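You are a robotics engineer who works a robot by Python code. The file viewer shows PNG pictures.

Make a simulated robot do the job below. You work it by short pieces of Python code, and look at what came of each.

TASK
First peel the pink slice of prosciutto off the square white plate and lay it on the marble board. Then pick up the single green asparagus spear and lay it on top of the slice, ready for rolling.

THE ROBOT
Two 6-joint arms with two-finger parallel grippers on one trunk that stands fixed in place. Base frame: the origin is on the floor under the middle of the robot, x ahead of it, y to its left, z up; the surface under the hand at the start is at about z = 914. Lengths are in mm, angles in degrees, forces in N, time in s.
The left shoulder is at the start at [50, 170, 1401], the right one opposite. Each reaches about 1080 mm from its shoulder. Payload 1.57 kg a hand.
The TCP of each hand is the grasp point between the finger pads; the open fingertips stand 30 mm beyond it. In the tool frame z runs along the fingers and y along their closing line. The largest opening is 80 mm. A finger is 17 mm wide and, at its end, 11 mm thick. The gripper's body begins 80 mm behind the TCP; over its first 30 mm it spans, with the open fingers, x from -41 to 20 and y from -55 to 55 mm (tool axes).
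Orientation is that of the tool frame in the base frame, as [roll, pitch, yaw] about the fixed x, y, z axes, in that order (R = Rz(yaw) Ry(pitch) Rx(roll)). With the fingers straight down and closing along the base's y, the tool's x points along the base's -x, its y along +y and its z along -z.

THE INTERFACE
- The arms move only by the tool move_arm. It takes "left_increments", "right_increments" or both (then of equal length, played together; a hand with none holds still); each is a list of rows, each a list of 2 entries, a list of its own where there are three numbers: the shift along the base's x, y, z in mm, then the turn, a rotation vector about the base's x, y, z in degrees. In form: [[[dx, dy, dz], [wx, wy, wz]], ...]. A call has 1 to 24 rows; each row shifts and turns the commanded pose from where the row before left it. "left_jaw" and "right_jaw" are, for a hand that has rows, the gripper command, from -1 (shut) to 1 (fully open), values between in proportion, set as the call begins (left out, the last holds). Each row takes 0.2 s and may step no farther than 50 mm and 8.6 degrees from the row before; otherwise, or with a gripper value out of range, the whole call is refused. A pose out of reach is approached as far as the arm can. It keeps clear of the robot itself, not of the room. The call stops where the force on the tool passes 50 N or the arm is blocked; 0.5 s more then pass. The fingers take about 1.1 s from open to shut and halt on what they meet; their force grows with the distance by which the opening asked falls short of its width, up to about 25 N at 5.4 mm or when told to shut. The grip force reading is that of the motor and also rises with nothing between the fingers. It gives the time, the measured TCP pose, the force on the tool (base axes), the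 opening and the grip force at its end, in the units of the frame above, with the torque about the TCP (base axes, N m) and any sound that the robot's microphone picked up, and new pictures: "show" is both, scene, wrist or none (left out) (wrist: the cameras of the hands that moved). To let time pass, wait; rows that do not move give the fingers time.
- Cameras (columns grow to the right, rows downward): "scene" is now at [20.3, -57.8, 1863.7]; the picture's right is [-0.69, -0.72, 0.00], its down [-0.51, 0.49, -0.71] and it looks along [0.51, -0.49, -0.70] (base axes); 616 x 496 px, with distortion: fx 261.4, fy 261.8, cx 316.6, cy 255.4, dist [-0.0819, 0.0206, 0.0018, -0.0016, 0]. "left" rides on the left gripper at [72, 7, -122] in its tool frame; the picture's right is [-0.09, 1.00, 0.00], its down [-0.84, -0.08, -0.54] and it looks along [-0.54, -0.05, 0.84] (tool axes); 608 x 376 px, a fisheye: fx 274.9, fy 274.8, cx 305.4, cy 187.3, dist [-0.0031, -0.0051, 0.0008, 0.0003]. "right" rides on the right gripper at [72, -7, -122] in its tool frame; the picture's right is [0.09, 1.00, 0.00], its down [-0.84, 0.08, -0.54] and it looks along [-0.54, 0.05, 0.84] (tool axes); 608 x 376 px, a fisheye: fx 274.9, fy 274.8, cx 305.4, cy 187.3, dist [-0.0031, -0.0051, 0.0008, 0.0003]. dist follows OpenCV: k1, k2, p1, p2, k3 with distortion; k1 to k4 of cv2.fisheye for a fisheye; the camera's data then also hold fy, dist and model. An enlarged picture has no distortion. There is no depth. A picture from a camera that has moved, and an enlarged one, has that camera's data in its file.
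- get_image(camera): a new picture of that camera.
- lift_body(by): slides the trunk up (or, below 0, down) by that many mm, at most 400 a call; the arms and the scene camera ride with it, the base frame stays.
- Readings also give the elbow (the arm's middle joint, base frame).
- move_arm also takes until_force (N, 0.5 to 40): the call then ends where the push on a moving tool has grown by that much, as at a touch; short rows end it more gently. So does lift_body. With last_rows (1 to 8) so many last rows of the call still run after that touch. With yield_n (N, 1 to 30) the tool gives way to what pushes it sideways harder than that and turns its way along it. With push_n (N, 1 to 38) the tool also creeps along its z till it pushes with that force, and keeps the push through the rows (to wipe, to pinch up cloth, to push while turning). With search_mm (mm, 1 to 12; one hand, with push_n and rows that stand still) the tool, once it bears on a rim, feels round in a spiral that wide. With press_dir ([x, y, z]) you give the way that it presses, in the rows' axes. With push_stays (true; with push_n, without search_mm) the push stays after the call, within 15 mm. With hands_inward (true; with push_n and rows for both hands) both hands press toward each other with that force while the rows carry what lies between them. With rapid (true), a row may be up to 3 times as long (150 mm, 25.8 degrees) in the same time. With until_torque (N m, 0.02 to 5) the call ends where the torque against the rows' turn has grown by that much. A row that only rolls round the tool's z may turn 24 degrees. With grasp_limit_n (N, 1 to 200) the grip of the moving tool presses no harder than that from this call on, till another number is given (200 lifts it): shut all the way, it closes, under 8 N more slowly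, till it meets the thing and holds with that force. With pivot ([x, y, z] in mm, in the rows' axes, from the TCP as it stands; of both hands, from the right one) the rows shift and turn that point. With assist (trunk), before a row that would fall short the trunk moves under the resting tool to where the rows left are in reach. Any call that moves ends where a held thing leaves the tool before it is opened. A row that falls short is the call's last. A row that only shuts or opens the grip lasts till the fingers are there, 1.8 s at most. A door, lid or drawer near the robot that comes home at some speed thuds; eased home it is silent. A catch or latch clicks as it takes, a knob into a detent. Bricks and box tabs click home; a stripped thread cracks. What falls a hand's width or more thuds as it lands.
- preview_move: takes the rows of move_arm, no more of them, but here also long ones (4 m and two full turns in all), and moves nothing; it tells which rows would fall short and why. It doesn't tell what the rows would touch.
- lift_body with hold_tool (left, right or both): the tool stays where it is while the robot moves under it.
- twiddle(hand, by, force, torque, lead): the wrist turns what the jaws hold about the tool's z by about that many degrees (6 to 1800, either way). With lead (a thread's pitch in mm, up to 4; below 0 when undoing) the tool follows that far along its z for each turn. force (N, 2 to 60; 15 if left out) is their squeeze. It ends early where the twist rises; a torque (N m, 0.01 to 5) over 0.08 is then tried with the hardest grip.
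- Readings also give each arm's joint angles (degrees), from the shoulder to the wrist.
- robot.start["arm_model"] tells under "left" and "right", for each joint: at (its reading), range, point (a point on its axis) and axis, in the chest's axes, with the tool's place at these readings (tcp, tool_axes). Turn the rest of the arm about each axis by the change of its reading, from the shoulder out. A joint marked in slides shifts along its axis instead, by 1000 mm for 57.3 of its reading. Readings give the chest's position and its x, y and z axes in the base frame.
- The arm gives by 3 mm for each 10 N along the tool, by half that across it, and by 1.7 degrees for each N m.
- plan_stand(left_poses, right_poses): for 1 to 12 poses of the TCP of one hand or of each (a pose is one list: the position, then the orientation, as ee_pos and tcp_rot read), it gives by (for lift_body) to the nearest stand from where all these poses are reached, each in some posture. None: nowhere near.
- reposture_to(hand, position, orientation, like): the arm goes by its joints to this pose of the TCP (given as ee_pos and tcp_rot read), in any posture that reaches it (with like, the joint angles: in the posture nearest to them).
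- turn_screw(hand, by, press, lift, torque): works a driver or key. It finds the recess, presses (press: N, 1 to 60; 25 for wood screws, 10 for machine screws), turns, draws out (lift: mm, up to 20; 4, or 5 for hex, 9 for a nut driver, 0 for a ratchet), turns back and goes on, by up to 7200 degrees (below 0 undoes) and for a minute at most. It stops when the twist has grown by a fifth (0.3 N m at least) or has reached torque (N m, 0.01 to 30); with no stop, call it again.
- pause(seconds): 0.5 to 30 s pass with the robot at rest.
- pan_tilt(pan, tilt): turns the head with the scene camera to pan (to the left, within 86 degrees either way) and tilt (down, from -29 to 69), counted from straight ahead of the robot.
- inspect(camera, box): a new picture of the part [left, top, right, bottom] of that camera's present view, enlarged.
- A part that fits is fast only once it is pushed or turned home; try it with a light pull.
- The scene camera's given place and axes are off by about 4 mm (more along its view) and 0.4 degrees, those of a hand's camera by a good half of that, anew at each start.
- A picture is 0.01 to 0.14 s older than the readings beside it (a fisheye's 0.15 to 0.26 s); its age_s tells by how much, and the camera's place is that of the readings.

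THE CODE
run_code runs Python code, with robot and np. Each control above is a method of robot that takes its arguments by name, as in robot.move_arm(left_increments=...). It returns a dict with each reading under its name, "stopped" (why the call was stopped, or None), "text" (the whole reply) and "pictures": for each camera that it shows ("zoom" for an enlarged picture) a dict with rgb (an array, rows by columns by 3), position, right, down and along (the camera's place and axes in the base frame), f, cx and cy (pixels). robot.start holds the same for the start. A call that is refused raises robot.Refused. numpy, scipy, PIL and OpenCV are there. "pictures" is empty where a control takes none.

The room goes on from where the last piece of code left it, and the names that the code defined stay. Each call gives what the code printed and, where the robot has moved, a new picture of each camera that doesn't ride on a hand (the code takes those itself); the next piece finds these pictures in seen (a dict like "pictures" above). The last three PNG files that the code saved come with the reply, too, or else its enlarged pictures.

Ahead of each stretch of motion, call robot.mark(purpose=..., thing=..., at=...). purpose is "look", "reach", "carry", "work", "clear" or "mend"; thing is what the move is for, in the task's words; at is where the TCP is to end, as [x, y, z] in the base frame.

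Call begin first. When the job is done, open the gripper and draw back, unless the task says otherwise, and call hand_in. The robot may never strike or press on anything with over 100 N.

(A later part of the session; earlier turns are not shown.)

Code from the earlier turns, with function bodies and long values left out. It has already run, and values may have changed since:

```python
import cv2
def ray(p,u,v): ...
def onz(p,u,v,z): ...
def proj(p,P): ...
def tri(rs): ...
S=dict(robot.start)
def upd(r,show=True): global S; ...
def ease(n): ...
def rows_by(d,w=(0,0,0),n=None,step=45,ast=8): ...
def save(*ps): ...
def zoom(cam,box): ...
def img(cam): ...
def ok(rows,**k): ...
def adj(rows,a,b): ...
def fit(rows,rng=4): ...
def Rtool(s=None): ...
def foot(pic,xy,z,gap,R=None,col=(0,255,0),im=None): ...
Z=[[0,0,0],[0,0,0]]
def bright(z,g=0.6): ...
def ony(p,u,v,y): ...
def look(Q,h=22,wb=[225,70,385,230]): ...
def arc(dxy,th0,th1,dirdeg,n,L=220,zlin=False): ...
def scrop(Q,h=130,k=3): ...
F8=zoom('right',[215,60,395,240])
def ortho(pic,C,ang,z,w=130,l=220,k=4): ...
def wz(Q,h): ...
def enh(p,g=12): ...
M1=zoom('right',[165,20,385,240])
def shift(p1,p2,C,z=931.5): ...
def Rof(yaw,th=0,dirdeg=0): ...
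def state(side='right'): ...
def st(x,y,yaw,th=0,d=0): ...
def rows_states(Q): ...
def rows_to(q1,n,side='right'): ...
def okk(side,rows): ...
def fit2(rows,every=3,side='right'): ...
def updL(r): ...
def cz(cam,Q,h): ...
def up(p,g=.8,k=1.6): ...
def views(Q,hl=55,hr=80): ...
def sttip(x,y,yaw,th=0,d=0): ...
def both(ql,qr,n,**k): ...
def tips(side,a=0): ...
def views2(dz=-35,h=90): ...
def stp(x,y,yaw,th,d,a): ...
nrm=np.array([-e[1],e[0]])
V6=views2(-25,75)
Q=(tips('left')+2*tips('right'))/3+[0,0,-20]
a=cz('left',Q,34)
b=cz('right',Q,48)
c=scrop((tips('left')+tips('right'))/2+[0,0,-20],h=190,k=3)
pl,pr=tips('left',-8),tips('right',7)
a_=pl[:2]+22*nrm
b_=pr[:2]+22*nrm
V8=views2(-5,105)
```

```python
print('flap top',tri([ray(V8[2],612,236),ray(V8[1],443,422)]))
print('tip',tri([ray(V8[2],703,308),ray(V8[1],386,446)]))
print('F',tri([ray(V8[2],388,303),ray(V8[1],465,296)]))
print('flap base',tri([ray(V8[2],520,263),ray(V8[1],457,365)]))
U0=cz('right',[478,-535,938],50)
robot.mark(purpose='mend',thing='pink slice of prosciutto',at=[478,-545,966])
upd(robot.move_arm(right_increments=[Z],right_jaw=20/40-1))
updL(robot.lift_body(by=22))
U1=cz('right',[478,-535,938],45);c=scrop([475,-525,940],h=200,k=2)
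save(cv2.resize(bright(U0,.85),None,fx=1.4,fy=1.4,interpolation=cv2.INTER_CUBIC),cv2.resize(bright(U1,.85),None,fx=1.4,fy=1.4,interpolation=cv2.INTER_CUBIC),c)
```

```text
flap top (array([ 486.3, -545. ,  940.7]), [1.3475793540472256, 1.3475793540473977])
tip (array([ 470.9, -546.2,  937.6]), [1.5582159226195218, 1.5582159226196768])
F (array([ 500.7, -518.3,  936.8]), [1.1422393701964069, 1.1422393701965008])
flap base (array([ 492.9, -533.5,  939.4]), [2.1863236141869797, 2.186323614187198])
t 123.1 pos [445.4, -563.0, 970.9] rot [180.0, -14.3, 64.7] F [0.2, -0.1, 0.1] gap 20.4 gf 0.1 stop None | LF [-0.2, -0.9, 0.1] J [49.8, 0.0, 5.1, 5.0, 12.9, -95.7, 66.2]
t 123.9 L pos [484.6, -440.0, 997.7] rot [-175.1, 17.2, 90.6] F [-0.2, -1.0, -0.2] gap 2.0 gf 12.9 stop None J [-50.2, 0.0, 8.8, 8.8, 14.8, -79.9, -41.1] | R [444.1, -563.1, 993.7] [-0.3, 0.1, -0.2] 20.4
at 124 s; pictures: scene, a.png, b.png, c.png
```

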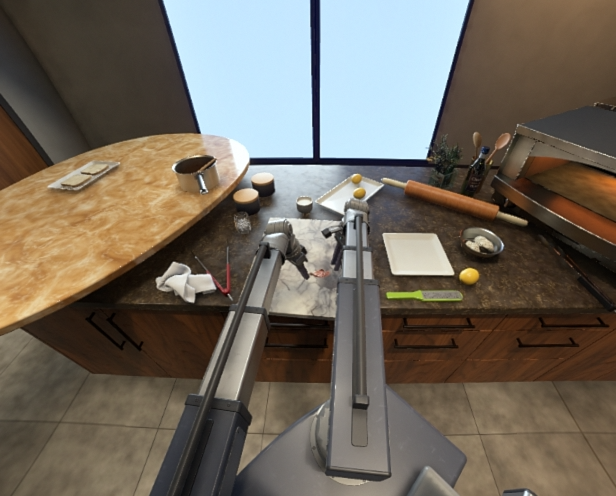

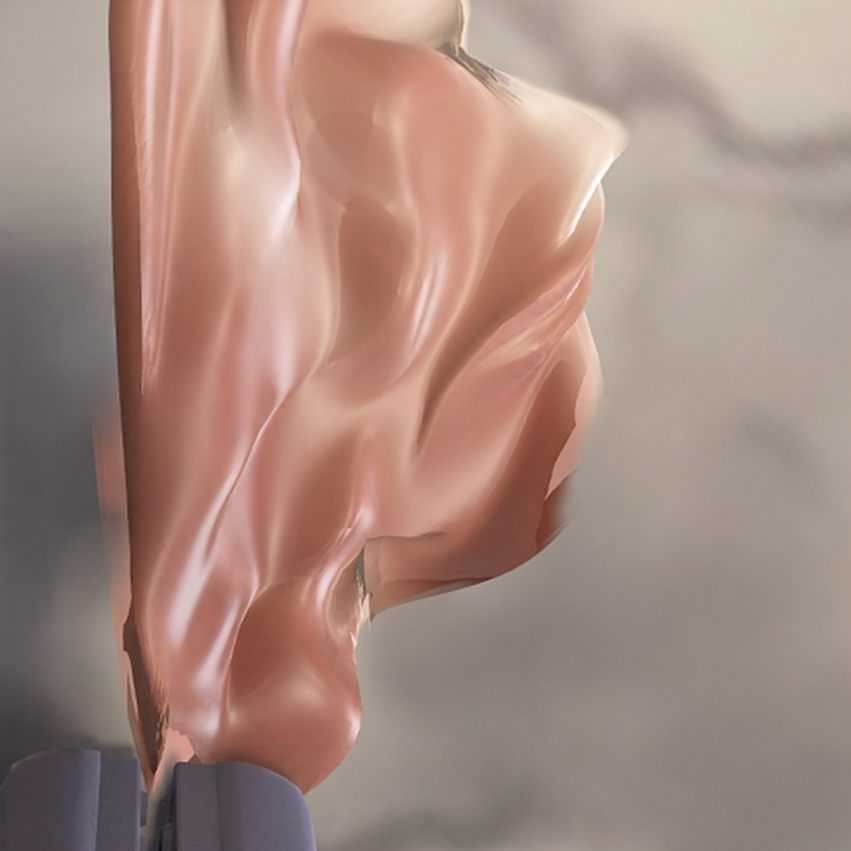

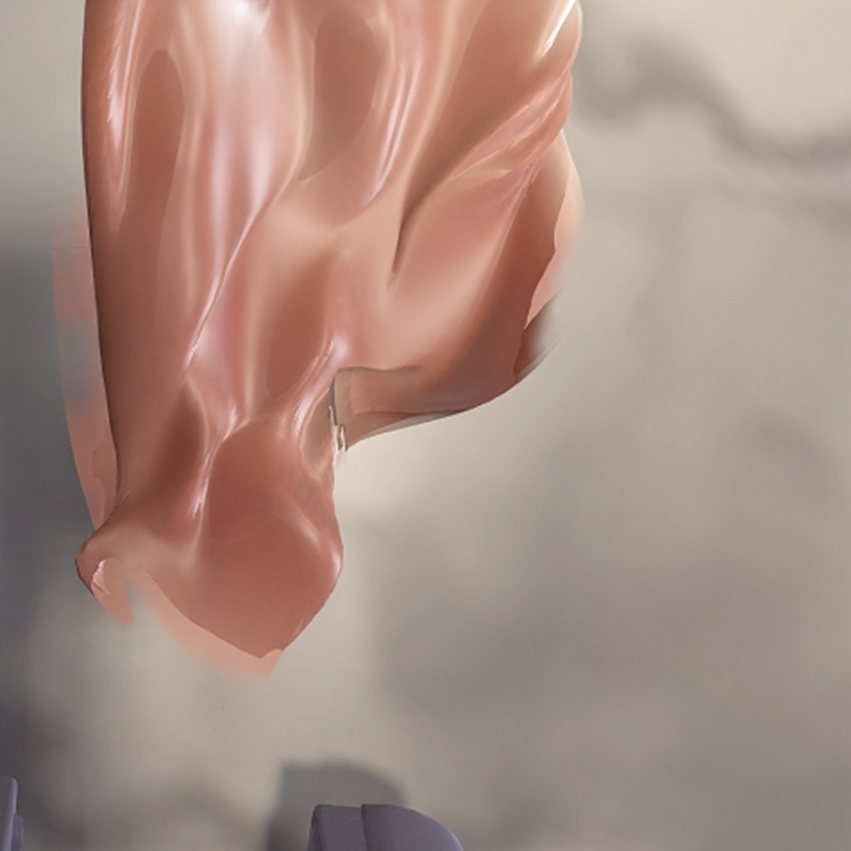

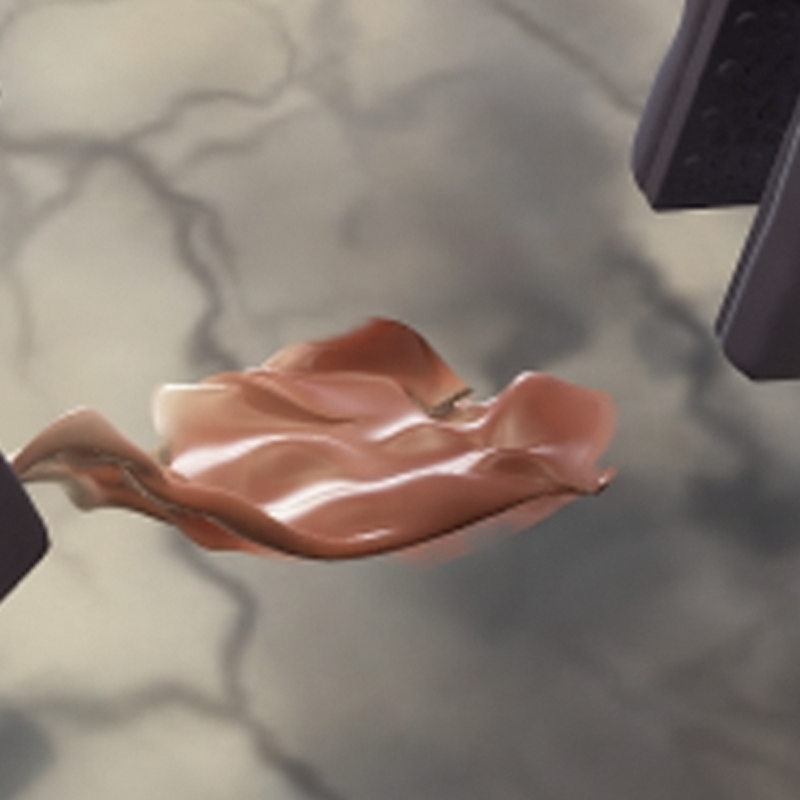

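```python
k=1.4
top=tri([ray(c,380,320),ray(U1,520/k,372/k)]);print(top)
print(onz(U1,440/k,350/k,934),onz(U1,345/k,440/k,937))
dr=np.array([np.cos(np.radians(-75)),np.sin(np.radians(-75))])
g=top[0][:2]-3*dr+np.array([-3,-1])
print(g)
both(stp(*tips('left',-8)[:2],90,24,-100,-8),st(g[0],g[1],15),12,right_jaw=26/40-1)
U2=cz('right',[485,-520,938],85);c=scrop([480,-520,940],h=200,k=2)
save(foot(U2,S['right_ee_pos'],934,26),c)
```

```text
(array([ 487.3, -532. ,  941.3]), [0.9618050817671668, 0.9618050817673495])
[ 483.7 -527.8  934. ] [ 473.8 -531.6  937. ]
[ 483.5 -530.1]
fit [(0, -0.4, 8), (3, -0.8, 11), (6, -0.4, 12), (9, 0.0, 13), (11, 0.8, 11)]
fit [(0, -0.4, 8), (3, 0.4, 6), (6, 0.8, 7), (9, -0.4, 6), (11, 0.0, 7)]
every row is in reach
t 126.7 L pos [485.1, -438.0, 1005.9] rot [-175.8, 23.5, 90.6] F [0.3, 1.0, -0.5] gap 2.0 gf 13.3 stop None J [-49.0, 0.0, 8.2, 8.2, 19.0, -75.1, -43.8] | R [485.1, -530.3, 985.0] [0.5, -0.1, -0.6] 26.3
at 127 s; pictures: scene, a.png, b.png
```

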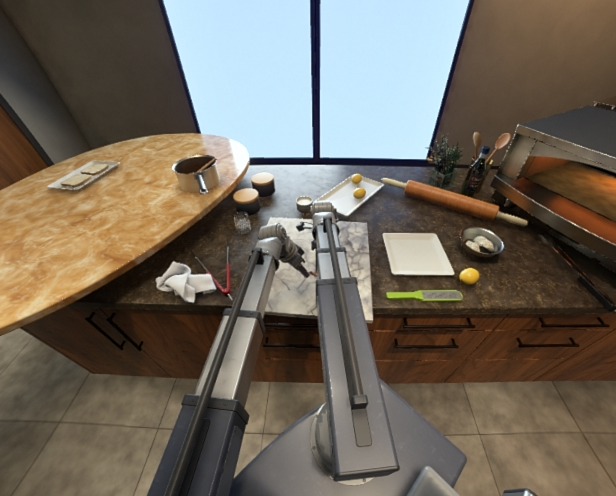

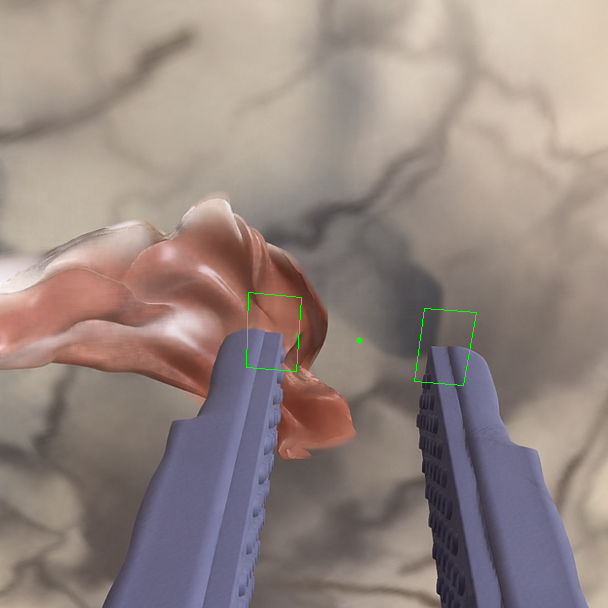

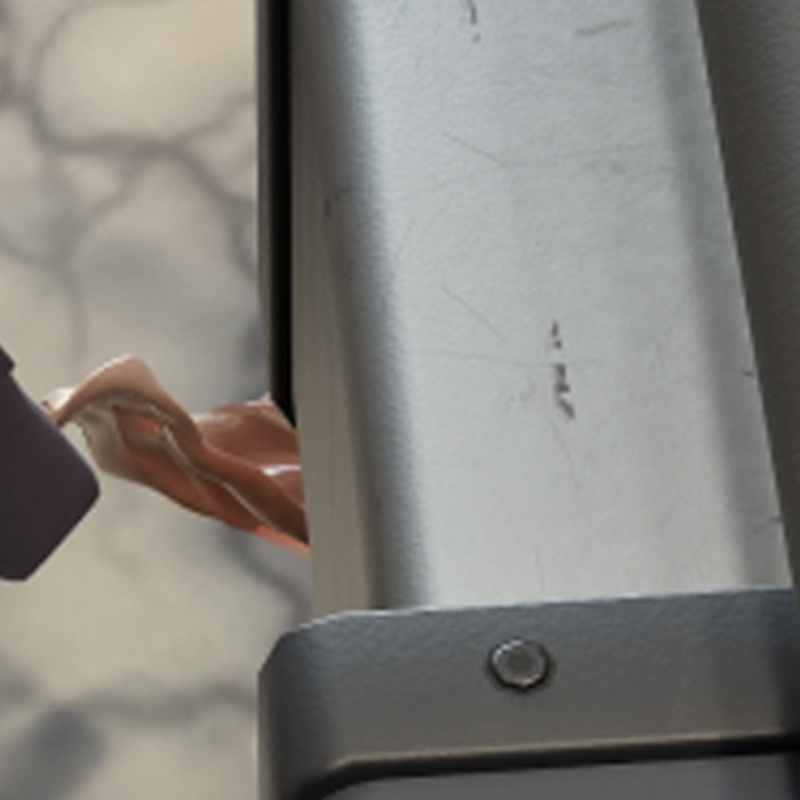

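```python
d=-5*dr+2*np.array([np.cos(np.radians(15)),np.sin(np.radians(15))])
upd(robot.move_arm(right_increments=fit2(rows_by([d[0],d[1],0],n=2)),right_jaw=22/40-1))
upd(robot.lift_body(by=-22,until_force=2.5))
U3=zoom('right',[235,75,375,215])
upd(robot.move_arm(right_increments=[Z],right_jaw=-1))
U4=zoom('right',[135,35,375,255]);a=cz('left',[480,-520,938],60)
save(U3,U4,a)
print(np.linalg.norm(tips('left',-8)-tips('right')))
```

```text
fit [(0, -0.8, 7), (1, 0.0, 7)]
t 127.5 pos [486.1, -524.7, 985.4] rot [-180.0, 0.4, 15.4] F [-1.0, 0.3, 0.9] gap 22.4 gf 0.0 stop None | LF [-0.1, -0.2, -0.5] J [38.9, 0.0, 4.6, 4.6, -0.4, -90.2, 125.8]
t 129.7 pos [485.9, -524.4, 965.4] rot [-179.8, 0.4, 15.4] F [1.5, 0.1, 7.3] gap 22.1 gf 0.1 stop the force on the tool changed by as much as was asked; the commanded pose is now the measured one | LF [0.2, -0.5, 0.5] J [39.0, 0.0, 4.6, 4.6, -0.2, -90.3, 125.6]
t 131.2 pos [485.9, -523.9, 965.4] rot [-179.9, 0.3, 15.5] F [0.7, 1.8, 7.3] gap 1.8 gf 13.2 stop None | LF [-0.1, -0.2, -0.1] J [39.0, 0.0, 4.6, 4.6, -0.1, -90.2, 125.5]
72.47350031698804
at 131 s; pictures: scene, a.png, b.png, c.png
```

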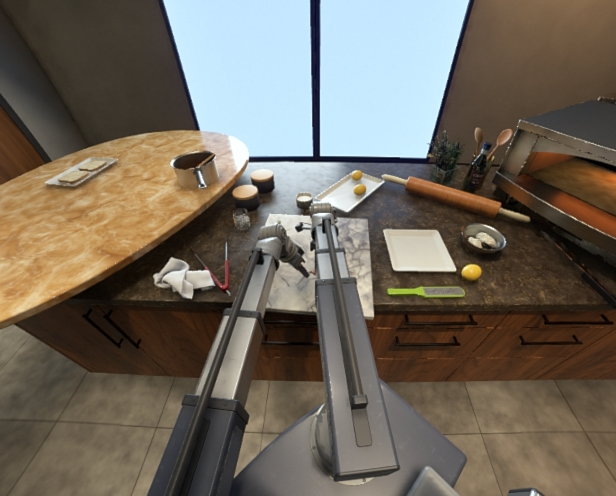

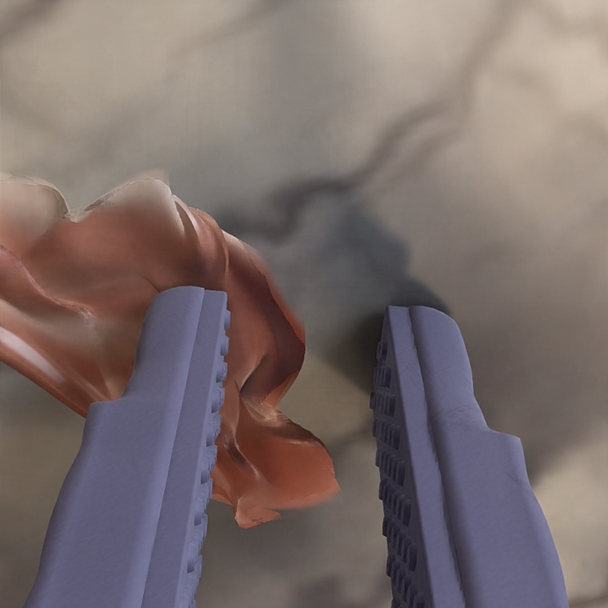

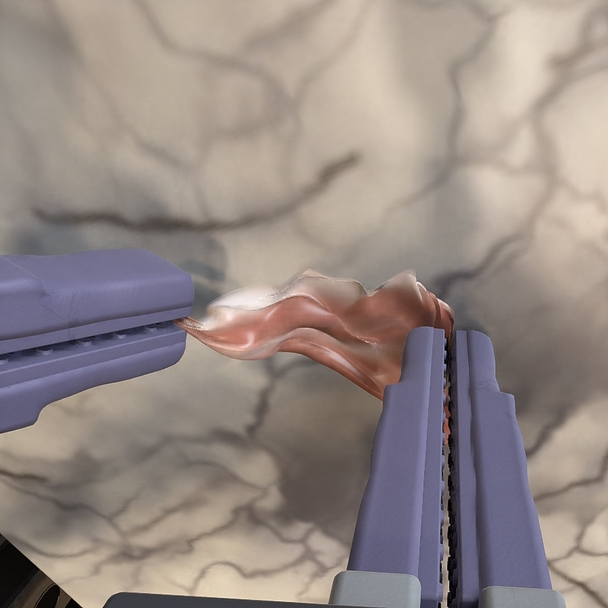

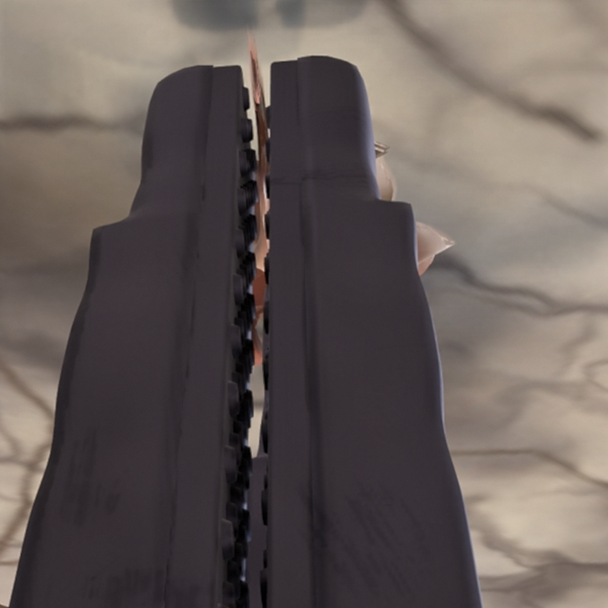

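```python
robot.mark(purpose='mend',thing='pink slice of prosciutto',at=[465,-600,990])
updL(robot.lift_body(by=8))
def pull(x,y,th,n=6):
    rows=fit2(rows_to(stp(x,y,5,th,75,0),n),every=3)+[Z]*3
    updL(robot.move_arm(right_increments=rows,until_force=3))
    print('dist',np.linalg.norm(tips('left',-8)-tips('right')))
    Q=(tips('left')+tips('right'))/2+[0,0,-10]
    b=cz('right',Q,115);c=scrop(Q,h=245,k=2);save(bright(b,.85),c);return b,c
V9=pull(476,-552,14)
```

```text
t 132.1 L pos [485.0, -437.2, 992.0] rot [-175.8, 23.4, 90.5] F [0.3, -0.1, -0.4] gap 2.0 gf 12.6 stop None J [-49.0, 0.0, 8.2, 8.2, 18.9, -75.2, -43.8] | R [486.5, -524.9, 974.0] [1.0, 0.2, -0.2] 1.8
fit [(0, 0.0, 7), (3, 0.0, 7), (5, 0.8, 7)]
t 134.5 L pos [484.8, -437.0, 992.0] rot [-175.8, 23.4, 90.6] F [0.2, -0.4, 0.1] gap 2.0 gf 12.6 stop None J [-49.0, 0.0, 8.2, 8.2, 18.9, -75.2, -43.8] | R [473.7, -558.8, 978.3] [0.0, 0.2, -0.1] 1.8
dist 97.50235801641291
at 135 s; pictures: scene, a.png, b.png
```

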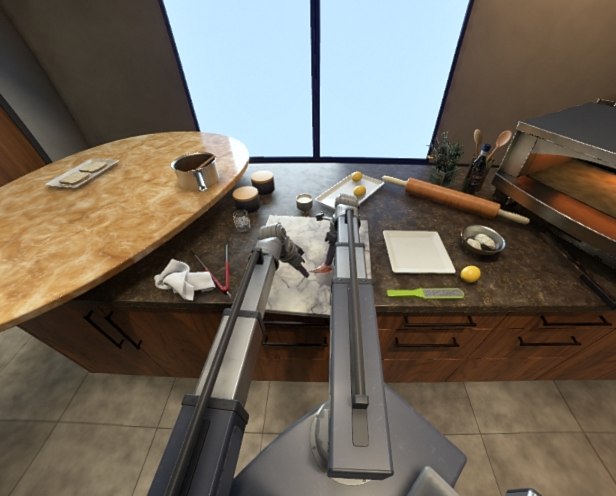

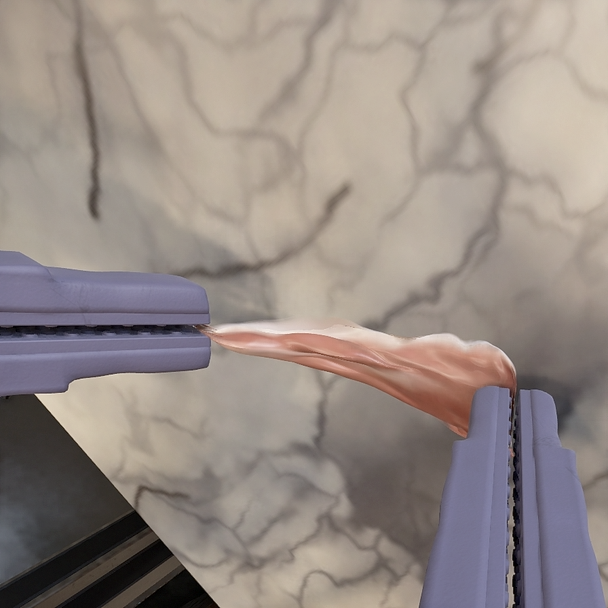

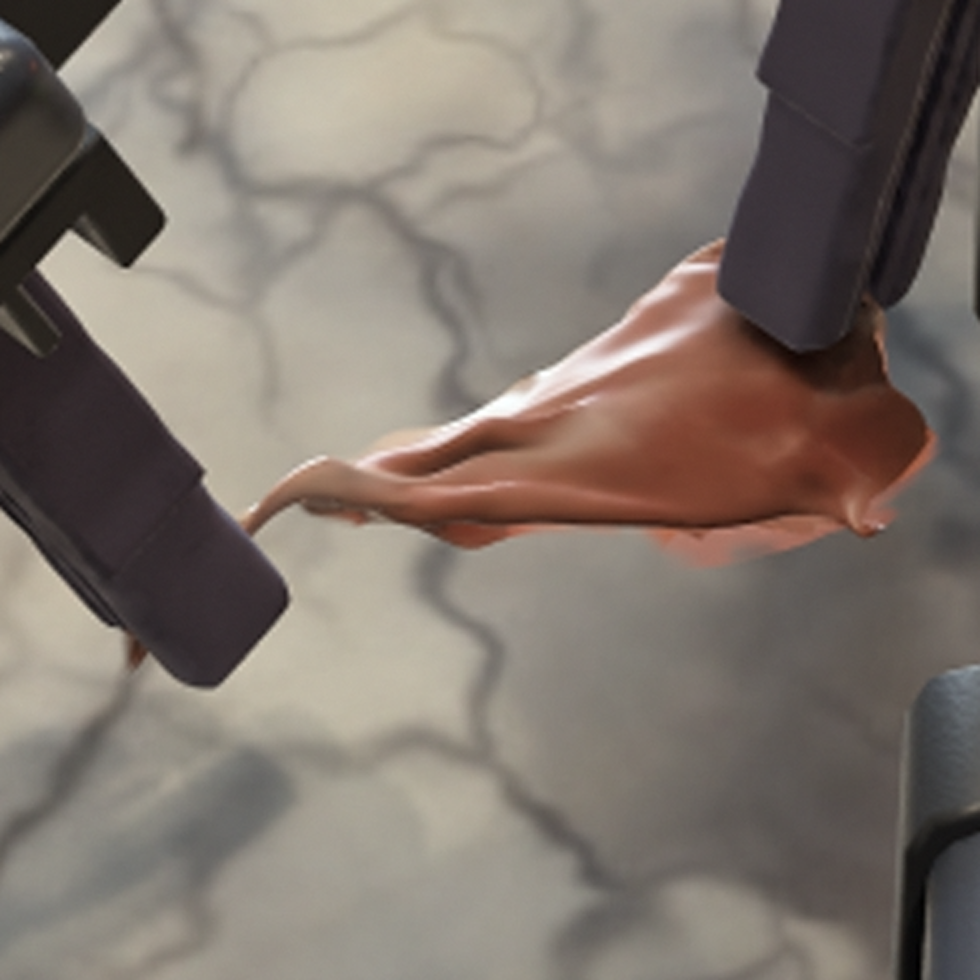

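```python
V10=pull(472,-572,18,5)
```

```text
fit [(0, -1.5, 7), (3, 0.8, 7), (4, 0.4, 8)]
t 136.6 L pos [484.8, -437.0, 992.0] rot [-175.8, 23.4, 90.6] F [-1.2, -0.5, 0.1] gap 2.0 gf 12.7 stop None J [-49.0, 0.0, 8.2, 8.2, 18.9, -75.2, -43.8] | R [469.7, -581.2, 983.9] [-0.6, -0.1, -0.3] 1.8
dist 117.29968841008174
at 137 s; pictures: scene, a.png, b.png
```

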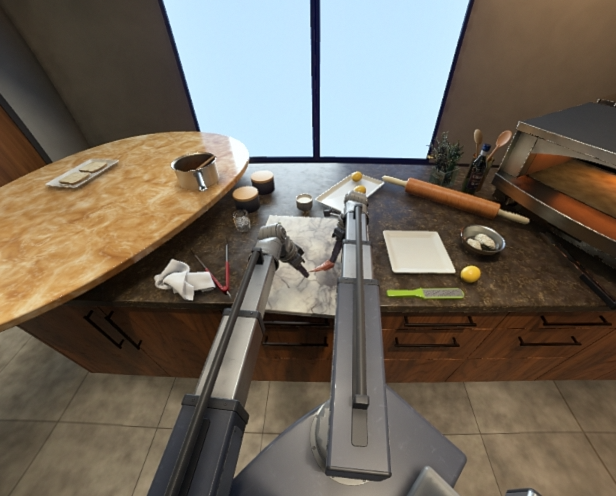

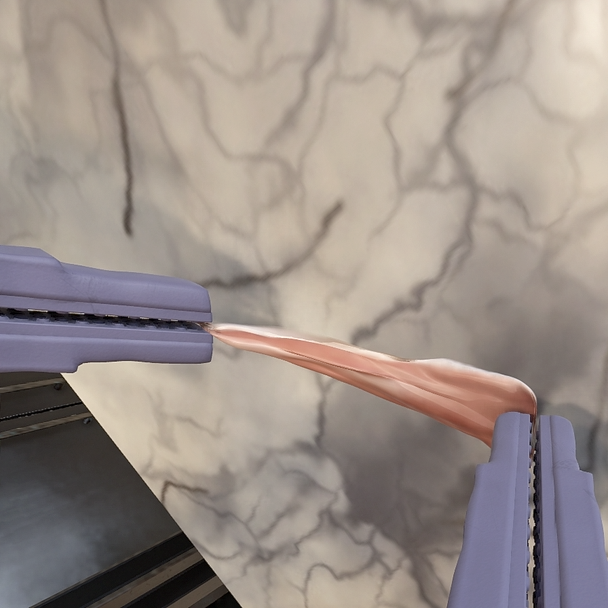

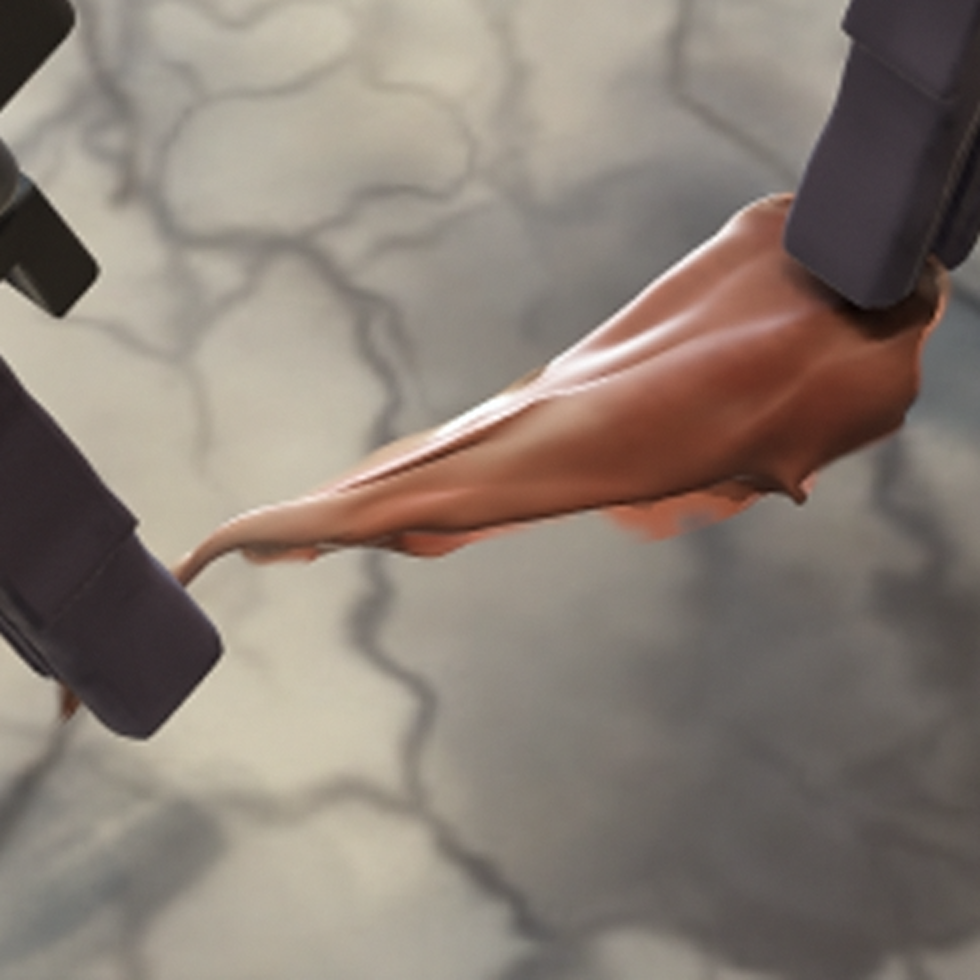

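```python
V11=pull(468,-592,20,5);print(S['text'])
```

```text
fit [(0, -1.1, 8), (3, 0.8, 7), (4, 0.4, 8)]
t 138.4 L pos [484.8, -437.1, 992.0] rot [-175.8, 23.4, 90.6] F [-0.5, -1.1, -0.7] gap 2.0 gf 12.6 stop None J [-49.0, 0.0, 8.2, 8.2, 19.0, -75.2, -43.8] | R [464.1, -601.9, 986.4] [-0.7, 0.0, -0.1] 1.8
dist 136.88312692666875
time_s: 138.4
left_ee_pos: [484.8, -437.1, 992.0]
left_tcp_rot: [-175.8, 23.4, 90.6]
left_wrist_force: [-0.5, -1.1, -0.7]
left_mean force: [-0.19, -0.27, -0.05]
left_ft_torque: [0.0, -0.02, 0.03]
left_finger_gap: 2.0
left_finger_force: 12.6
left_joint angles: [-49.0, 0.0, 8.2, 8.2, 19.0, -75.2, -43.8]
left_elbow: [435.1, -271.9, 1194.8]
right_ee_pos: [464.1, -601.9, 986.4]
right_tcp_rot: [-161.1, -7.0, 3.9]
right_wrist_force: [-0.7, 0.0, -0.1]
right_mean force: [0.27, 0.37, 0.18]
right_ft_torque: [0.0, -0.04, 0.0]
right_finger_gap: 1.8
right_finger_force: 13.0
right_joint angles: [51.9, 0.0, 6.8, 6.8, 16.3, -101.7, 124.8]
right_elbow: [380.0, -590.8, 1194.4]
right joints allow a turn about the tool's z of: [40.0, -290.0]
trunk travel left (down, up): [-700.0, 270.0]
chest position: [0.8, -1.9, 1194.2]
chest axes: [[1.0, 0.0, -0.0001], [0.0, 1.0, 0.0014], [0.0001, -0.0014, 1.0]]
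head pan, tilt: [-43.8, 44.7]
at 138 s; pictures: scene, a.png, b.png
```

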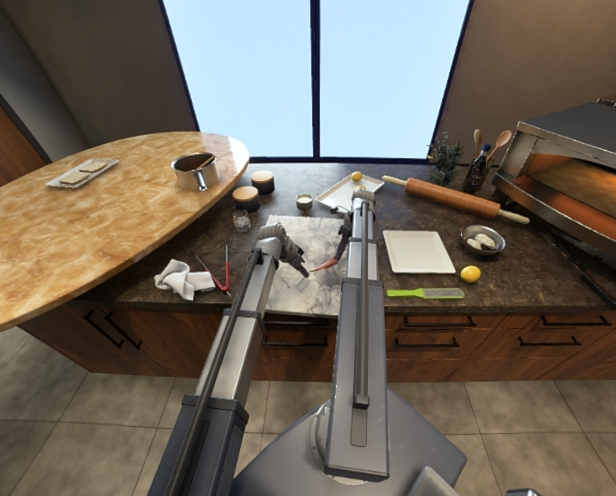

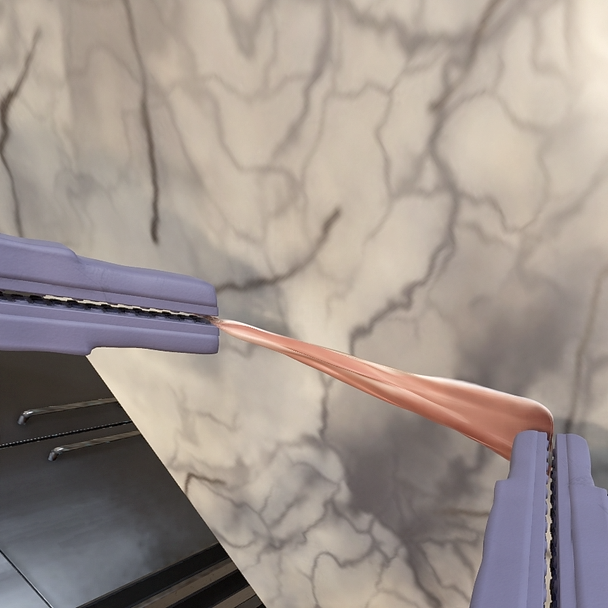

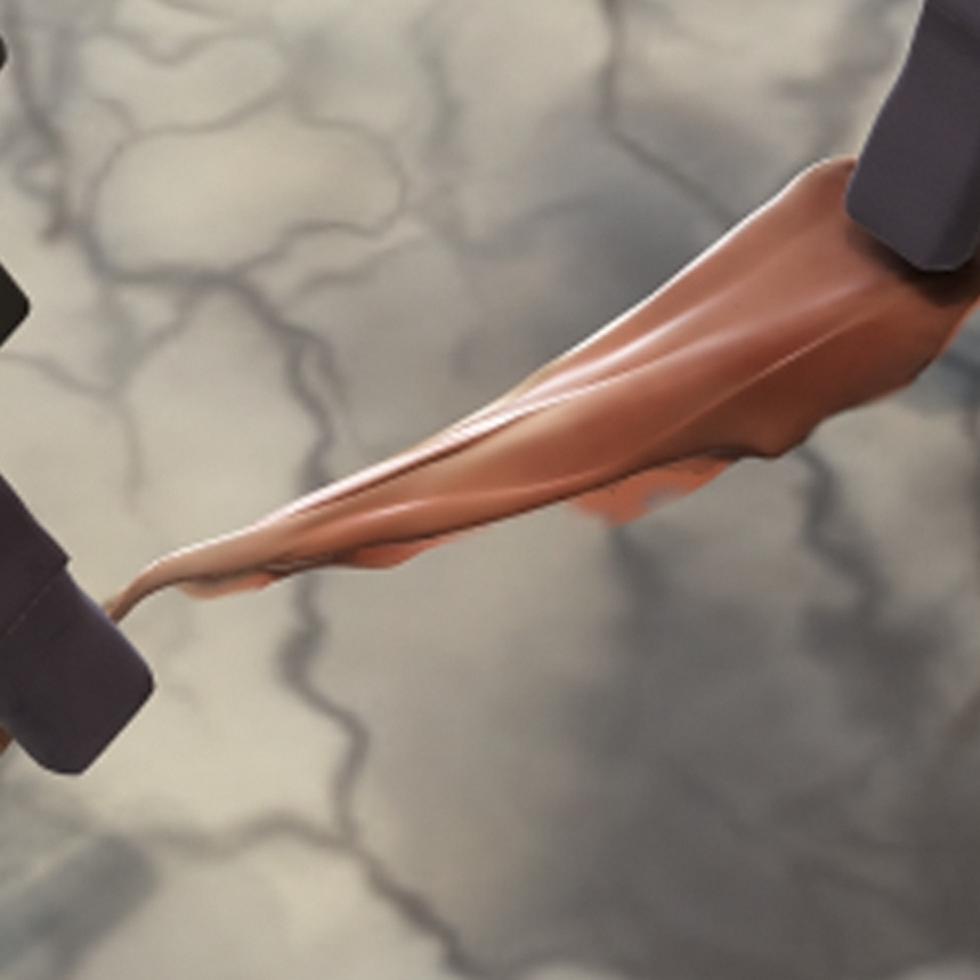

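```python
print(onz(M1,118,200,940),onz(M1,487,328,938),onz(F8,297,274,940),onz(F8,293,557,938))
V12=pull(471,-574,20,4);print([l for l in S['text'].split('\n') if 'mean' in l])
```

```text
[ 492.7 -641.9  940. ] [ 597.3 -631.6  938. ] [ 490.3 -604.4  940. ] [ 592.6 -593.9  938. ]
fit [(0, 0.0, 7), (3, 0.0, 7)]
t 140.1 L pos [484.8, -437.0, 991.9] rot [-175.8, 23.4, 90.6] F [-0.1, -0.2, -0.8] gap 2.0 gf 12.8 stop None J [-49.0, 0.0, 8.2, 8.2, 18.9, -75.2, -43.8] | R [468.8, -583.7, 986.0] [-0.4, -0.4, -0.2] 1.8
dist 118.35826888382886
['left_mean force: [0.4, -0.45, 0.33]', 'right_mean force: [-0.1, 0.24, -0.3]']
at 140 s; pictures: scene, a.png, b.png
```

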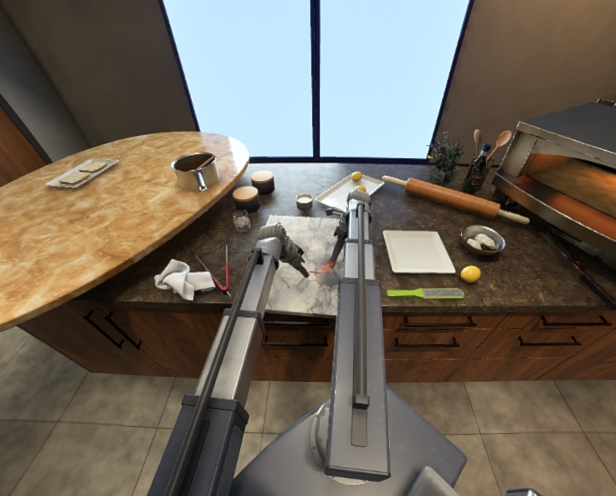

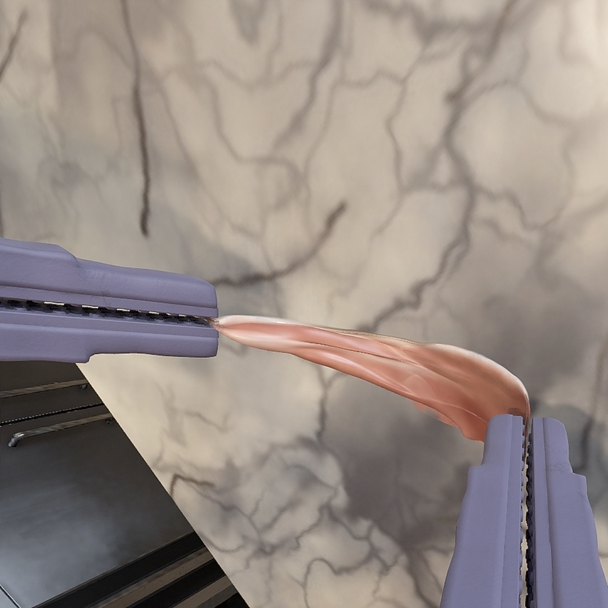

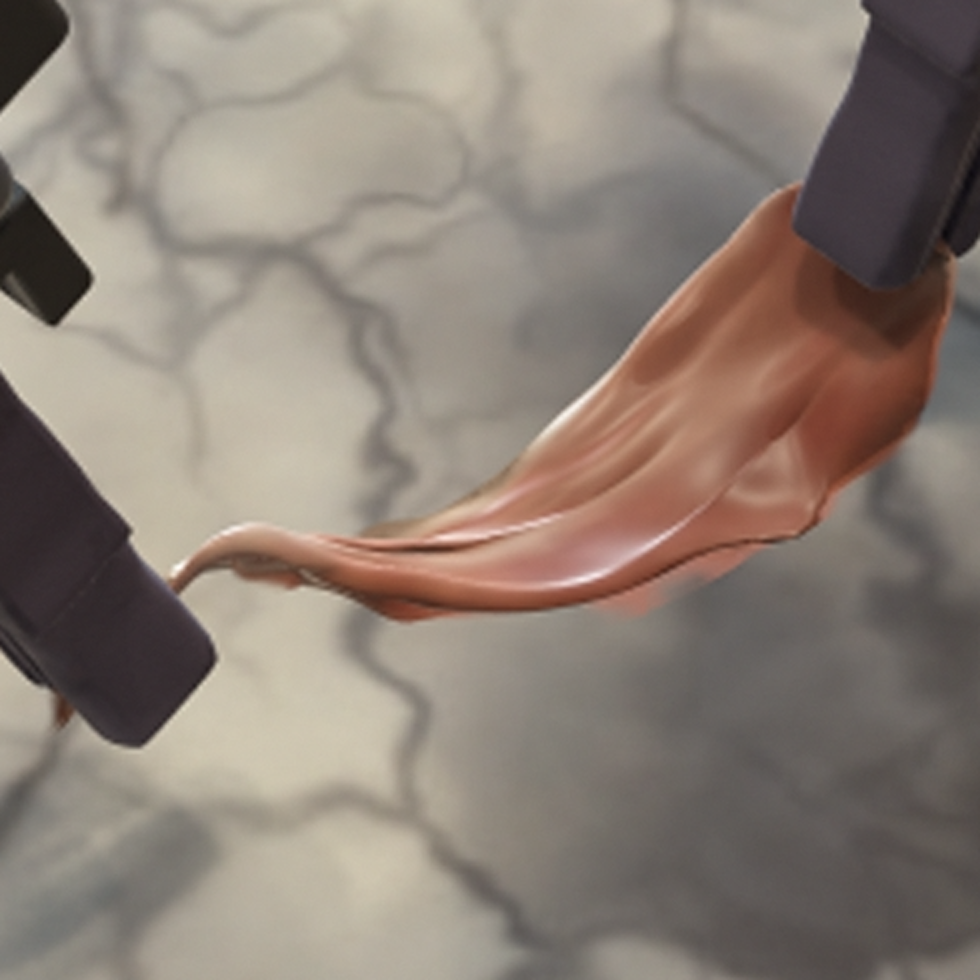

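```python
robot.mark(purpose='mend',thing='pink slice of prosciutto',at=[459,-608,967])
pl=tips('left',-8)[:2]
both(stp(pl[0]-6,pl[1]+8,88,14,-98,-8),stp(462,-594,-6,14,82,0),10)
print(tips('left',-8),tips('right'),np.linalg.norm(tips('left',-8)-tips('right')))
updL(robot.lift_body(by=937.5-min(tips('left')[2],tips('right')[2])))
Q=(tips('left')+tips('right'))/2
b=cz('right',Q,125);c=scrop(Q,h=248,k=2);save(bright(b,.85),c)
```

```text
fit [(0, 0.0, 9), (3, 1.1, 10), (6, 0.8, 11), (9, 0.0, 13)]
fit [(0, -0.4, 8), (3, 0.6, 8), (6, 0.0, 7), (9, 0.5, 10)]
every row is in reach
t 142.7 L pos [477.7, -435.6, 979.8] rot [-178.6, 14.2, 88.1] F [-0.3, -0.9, -0.2] gap 2.0 gf 12.8 stop None J [-51.6, 0.0, 8.6, 8.7, 10.4, -80.2, -41.5] | R [462.7, -600.7, 979.7] [-0.2, 1.4, -0.6] 1.8
[ 476.5 -450.7  952.7] [ 463.6 -593.5  950.6] 143.4618418654125
t 143.4 L pos [478.1, -433.3, 966.5] rot [-178.6, 14.3, 88.1] F [0.5, -1.0, 0.5] gap 2.0 gf 12.6 stop None J [-51.5, 0.0, 8.6, 8.6, 10.5, -80.1, -41.5] | R [462.1, -601.4, 966.4] [-1.1, 1.6, 1.0] 1.8
at 143 s; pictures: scene, a.png, b.png
```

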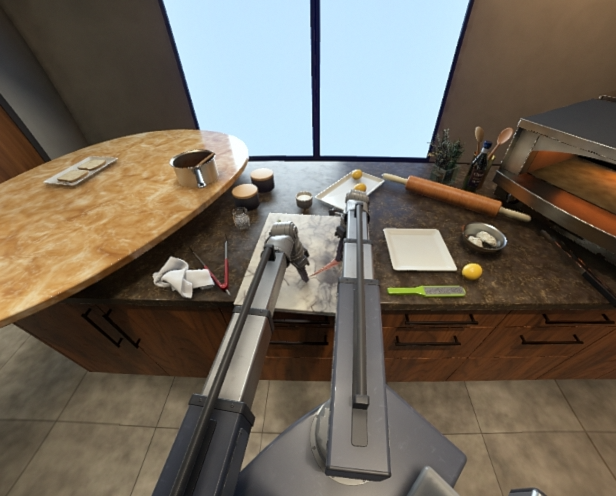

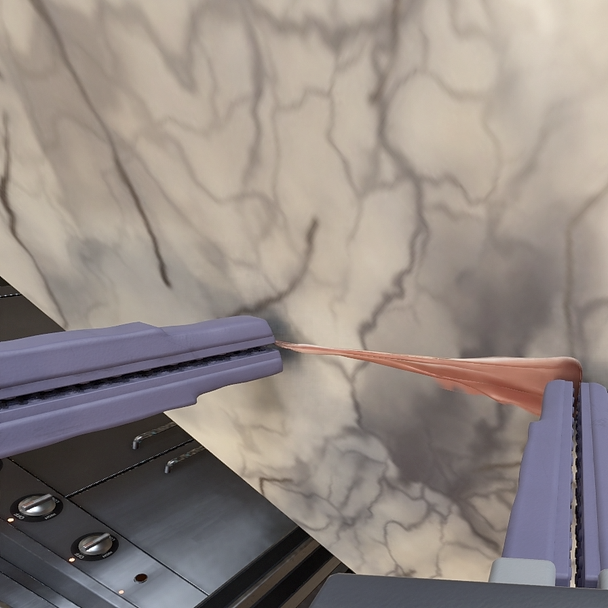

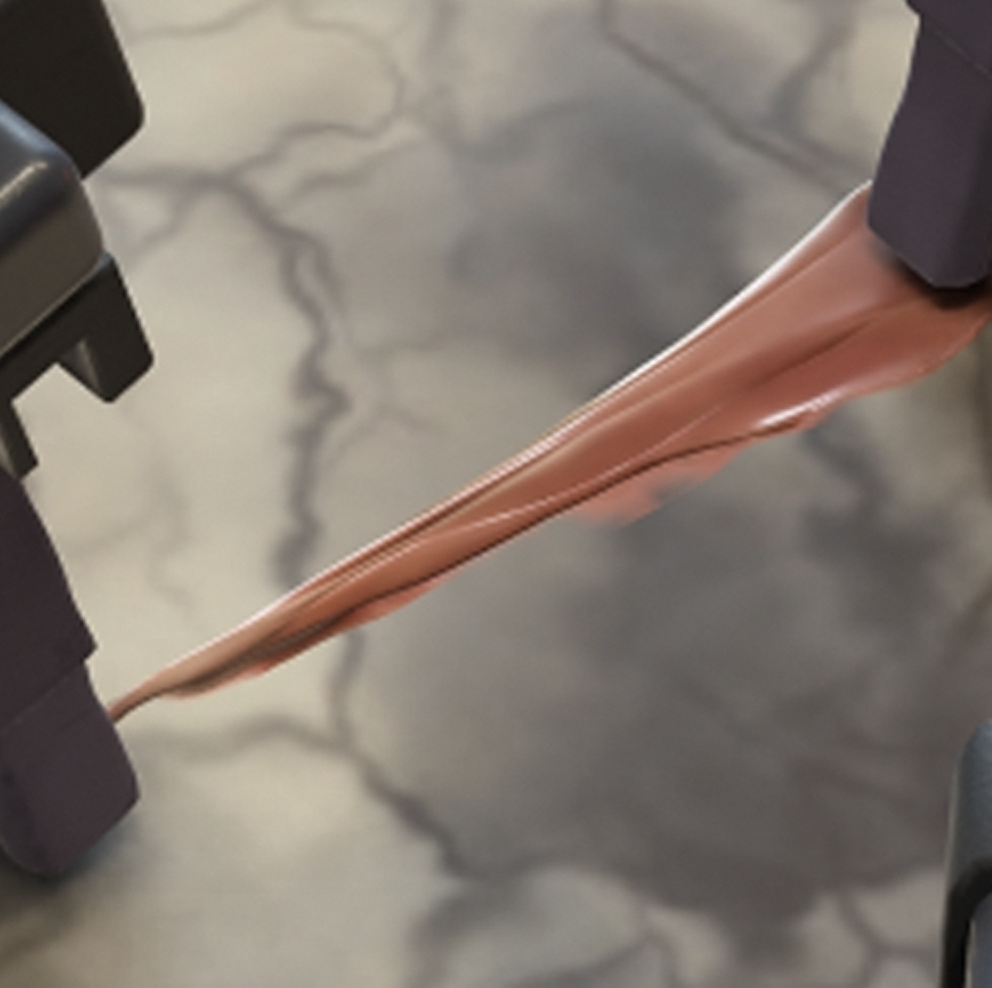

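```python
robot.mark(purpose='mend',thing='pink slice of prosciutto',at=[456,-572,966])
updL(robot.move_arm(left_increments=[Z],right_increments=[Z],left_jaw=20/40-1,right_jaw=14/40-1))
updL(robot.lift_body(by=24))
_state=state
def state(side='right'):
    q=_state(side)
    if side=='right' and q[2]>320: q[2]-=360
    return q
both(st(575,-300,70,35,-115),st(456,-572,85),17,left_jaw=1,right_jaw=20/40-1)
def top(Q=[467,-520,933],h=135,w=130,l=240):
    b=cz('right',Q,h);o=ortho(b,[467,-520],-95,934,w=w,l=l);return b,o
b,o=top();a=cz('left',[467,-520,933],60)
save(b,o,up(a,.9,1.2))
```

```text
t 144.7 L pos [478.6, -434.7, 968.0] rot [-178.6, 14.3, 88.1] F [0.0, -0.1, 0.6] gap 20.3 gf 0.1 stop None J [-51.6, 0.0, 8.6, 8.7, 10.5, -80.1, -41.5] | R [462.3, -597.1, 967.7] [1.9, 8.0, 9.6] 11.4
t 145.7 L pos [478.6, -434.5, 990.8] rot [-178.5, 14.2, 88.1] F [0.0, 0.1, -0.1] gap 20.3 gf 0.2 stop None J [-51.6, 0.0, 8.6, 8.7, 10.4, -80.1, -41.4] | R [462.2, -601.9, 991.0] [-0.5, -0.4, 0.3] 13.6
fit [(0, -0.4, 8), (3, 0.8, 7), (6, 0.0, 7), (9, 0.0, 7), (12, -1.1, 8), (15, -0.8, 7), (16, 0.0, 9)]
fit [(0, -0.4, 8), (3, 0.8, 7), (6, 0.0, 7), (9, 0.1, 9), (12, -0.8, 7), (15, -1.2, 8), (16, 0.4, 8)]
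every row is in reach
t 149.8 L pos [574.0, -300.8, 1023.2] rot [-176.8, 34.6, 71.0] F [0.0, 0.0, 0.6] gap 80.3 gf 0.0 stop None J [-31.7, 0.0, 7.9, 8.0, 34.5, -86.1, -79.6] | R [456.6, -570.5, 985.0] [0.7, -0.9, 0.5] 19.6
at 150 s; pictures: scene, a.png, b.png, c.png
```

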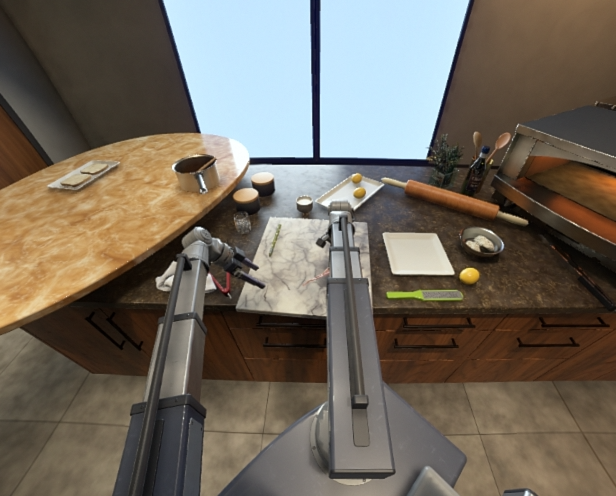

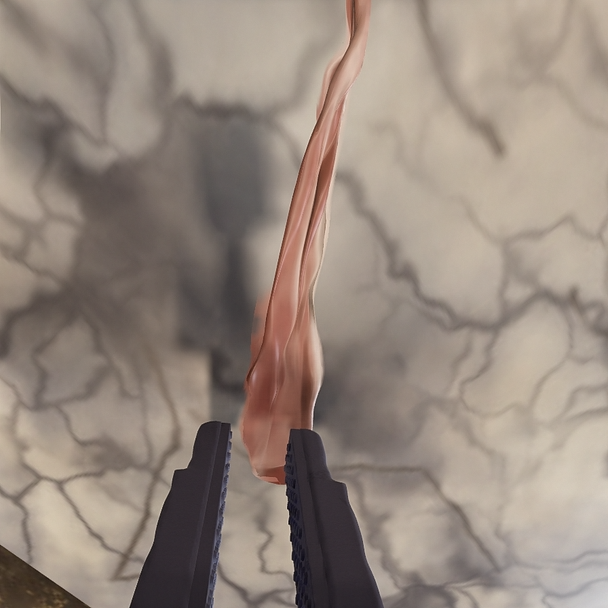

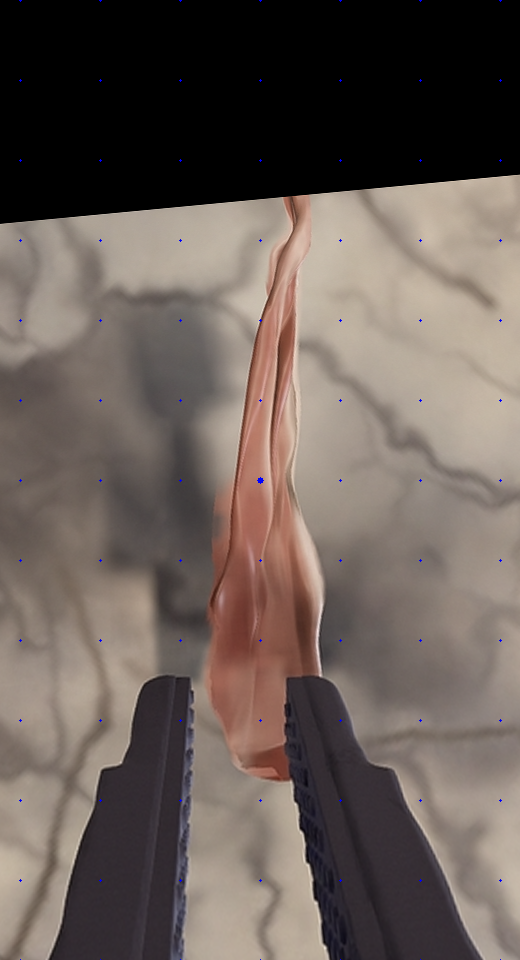

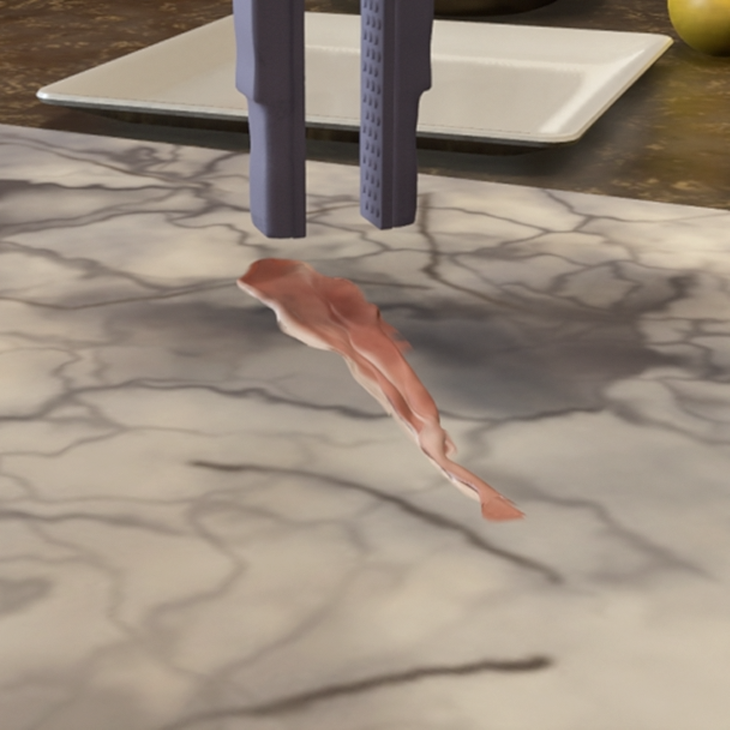

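```python
UU=np.array([np.cos(np.radians(-95)),np.sin(np.radians(-95))]);VV=np.array([-UU[1],UU[0]]);C0=np.array([467,-520.])
def opx(px,py,w=130,l=240): return C0+UU*(py/4-l/2)+VV*(px/4-w/2)
def jaw(g): return float(np.clip(g/40-1,-1,1))
def goto(xy,gap,yaw=85,n=None):
    d=np.linalg.norm(np.array(xy)-S['right_ee_pos'][:2]);dg=abs(gap-S['right_finger_gap']);dy=abs(yaw-state()[2])
    n=n or int(max(2,np.ceil(d/18),np.ceil(dg/14),np.ceil(dy/5.5)))
    upd(robot.move_arm(right_increments=fit2(rows_to(st(xy[0],xy[1],yaw),n)),right_jaw=jaw(gap)))
def touch():
    upd(robot.lift_body(by=963.0-S['right_ee_pos'][2],until_force=2.5))
g=opx(263,665)
robot.mark(purpose='mend',thing='pink slice of prosciutto',at=[g[0],g[1],965])
goto(g,15);touch()
b0=zoom('right',[215,50,395,230])
upd(robot.move_arm(right_increments=[Z],right_jaw=jaw(40)))
b,o=top()
save(b0,b,o)
```

```text
fit [(0, 0.8, 7), (1, 0.0, 7)]
t 150.7 pos [462.7, -566.2, 984.3] rot [-179.8, 0.0, 85.0] F [-0.2, -0.4, -0.1] gap 14.6 gf 0.1 stop None | LF [-0.4, 0.2, -1.1] J [43.7, 0.0, 4.9, 4.9, -0.1, -90.1, 51.3]
t 152.7 pos [462.5, -565.9, 967.1] rot [-180.0, 0.0, 85.0] F [0.4, 0.4, 5.7] gap 14.9 gf 0.3 stop the force on the tool changed by as much as was asked; the commanded pose is now the measured one | LF [-0.5, 0.5, 0.1] J [43.8, 0.0, 4.9, 4.9, -0.1, -90.0, 51.2]
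t 154.1 pos [462.1, -565.9, 967.1] rot [-180.0, 0.0, 85.0] F [-1.3, -0.3, 4.4] gap 39.7 gf 0.0 stop None | LF [0.2, -0.3, -0.3] J [43.8, 0.0, 4.9, 4.9, -0.1, -90.0, 51.2]
at 154 s; pictures: scene, a.png, b.png, c.png
```

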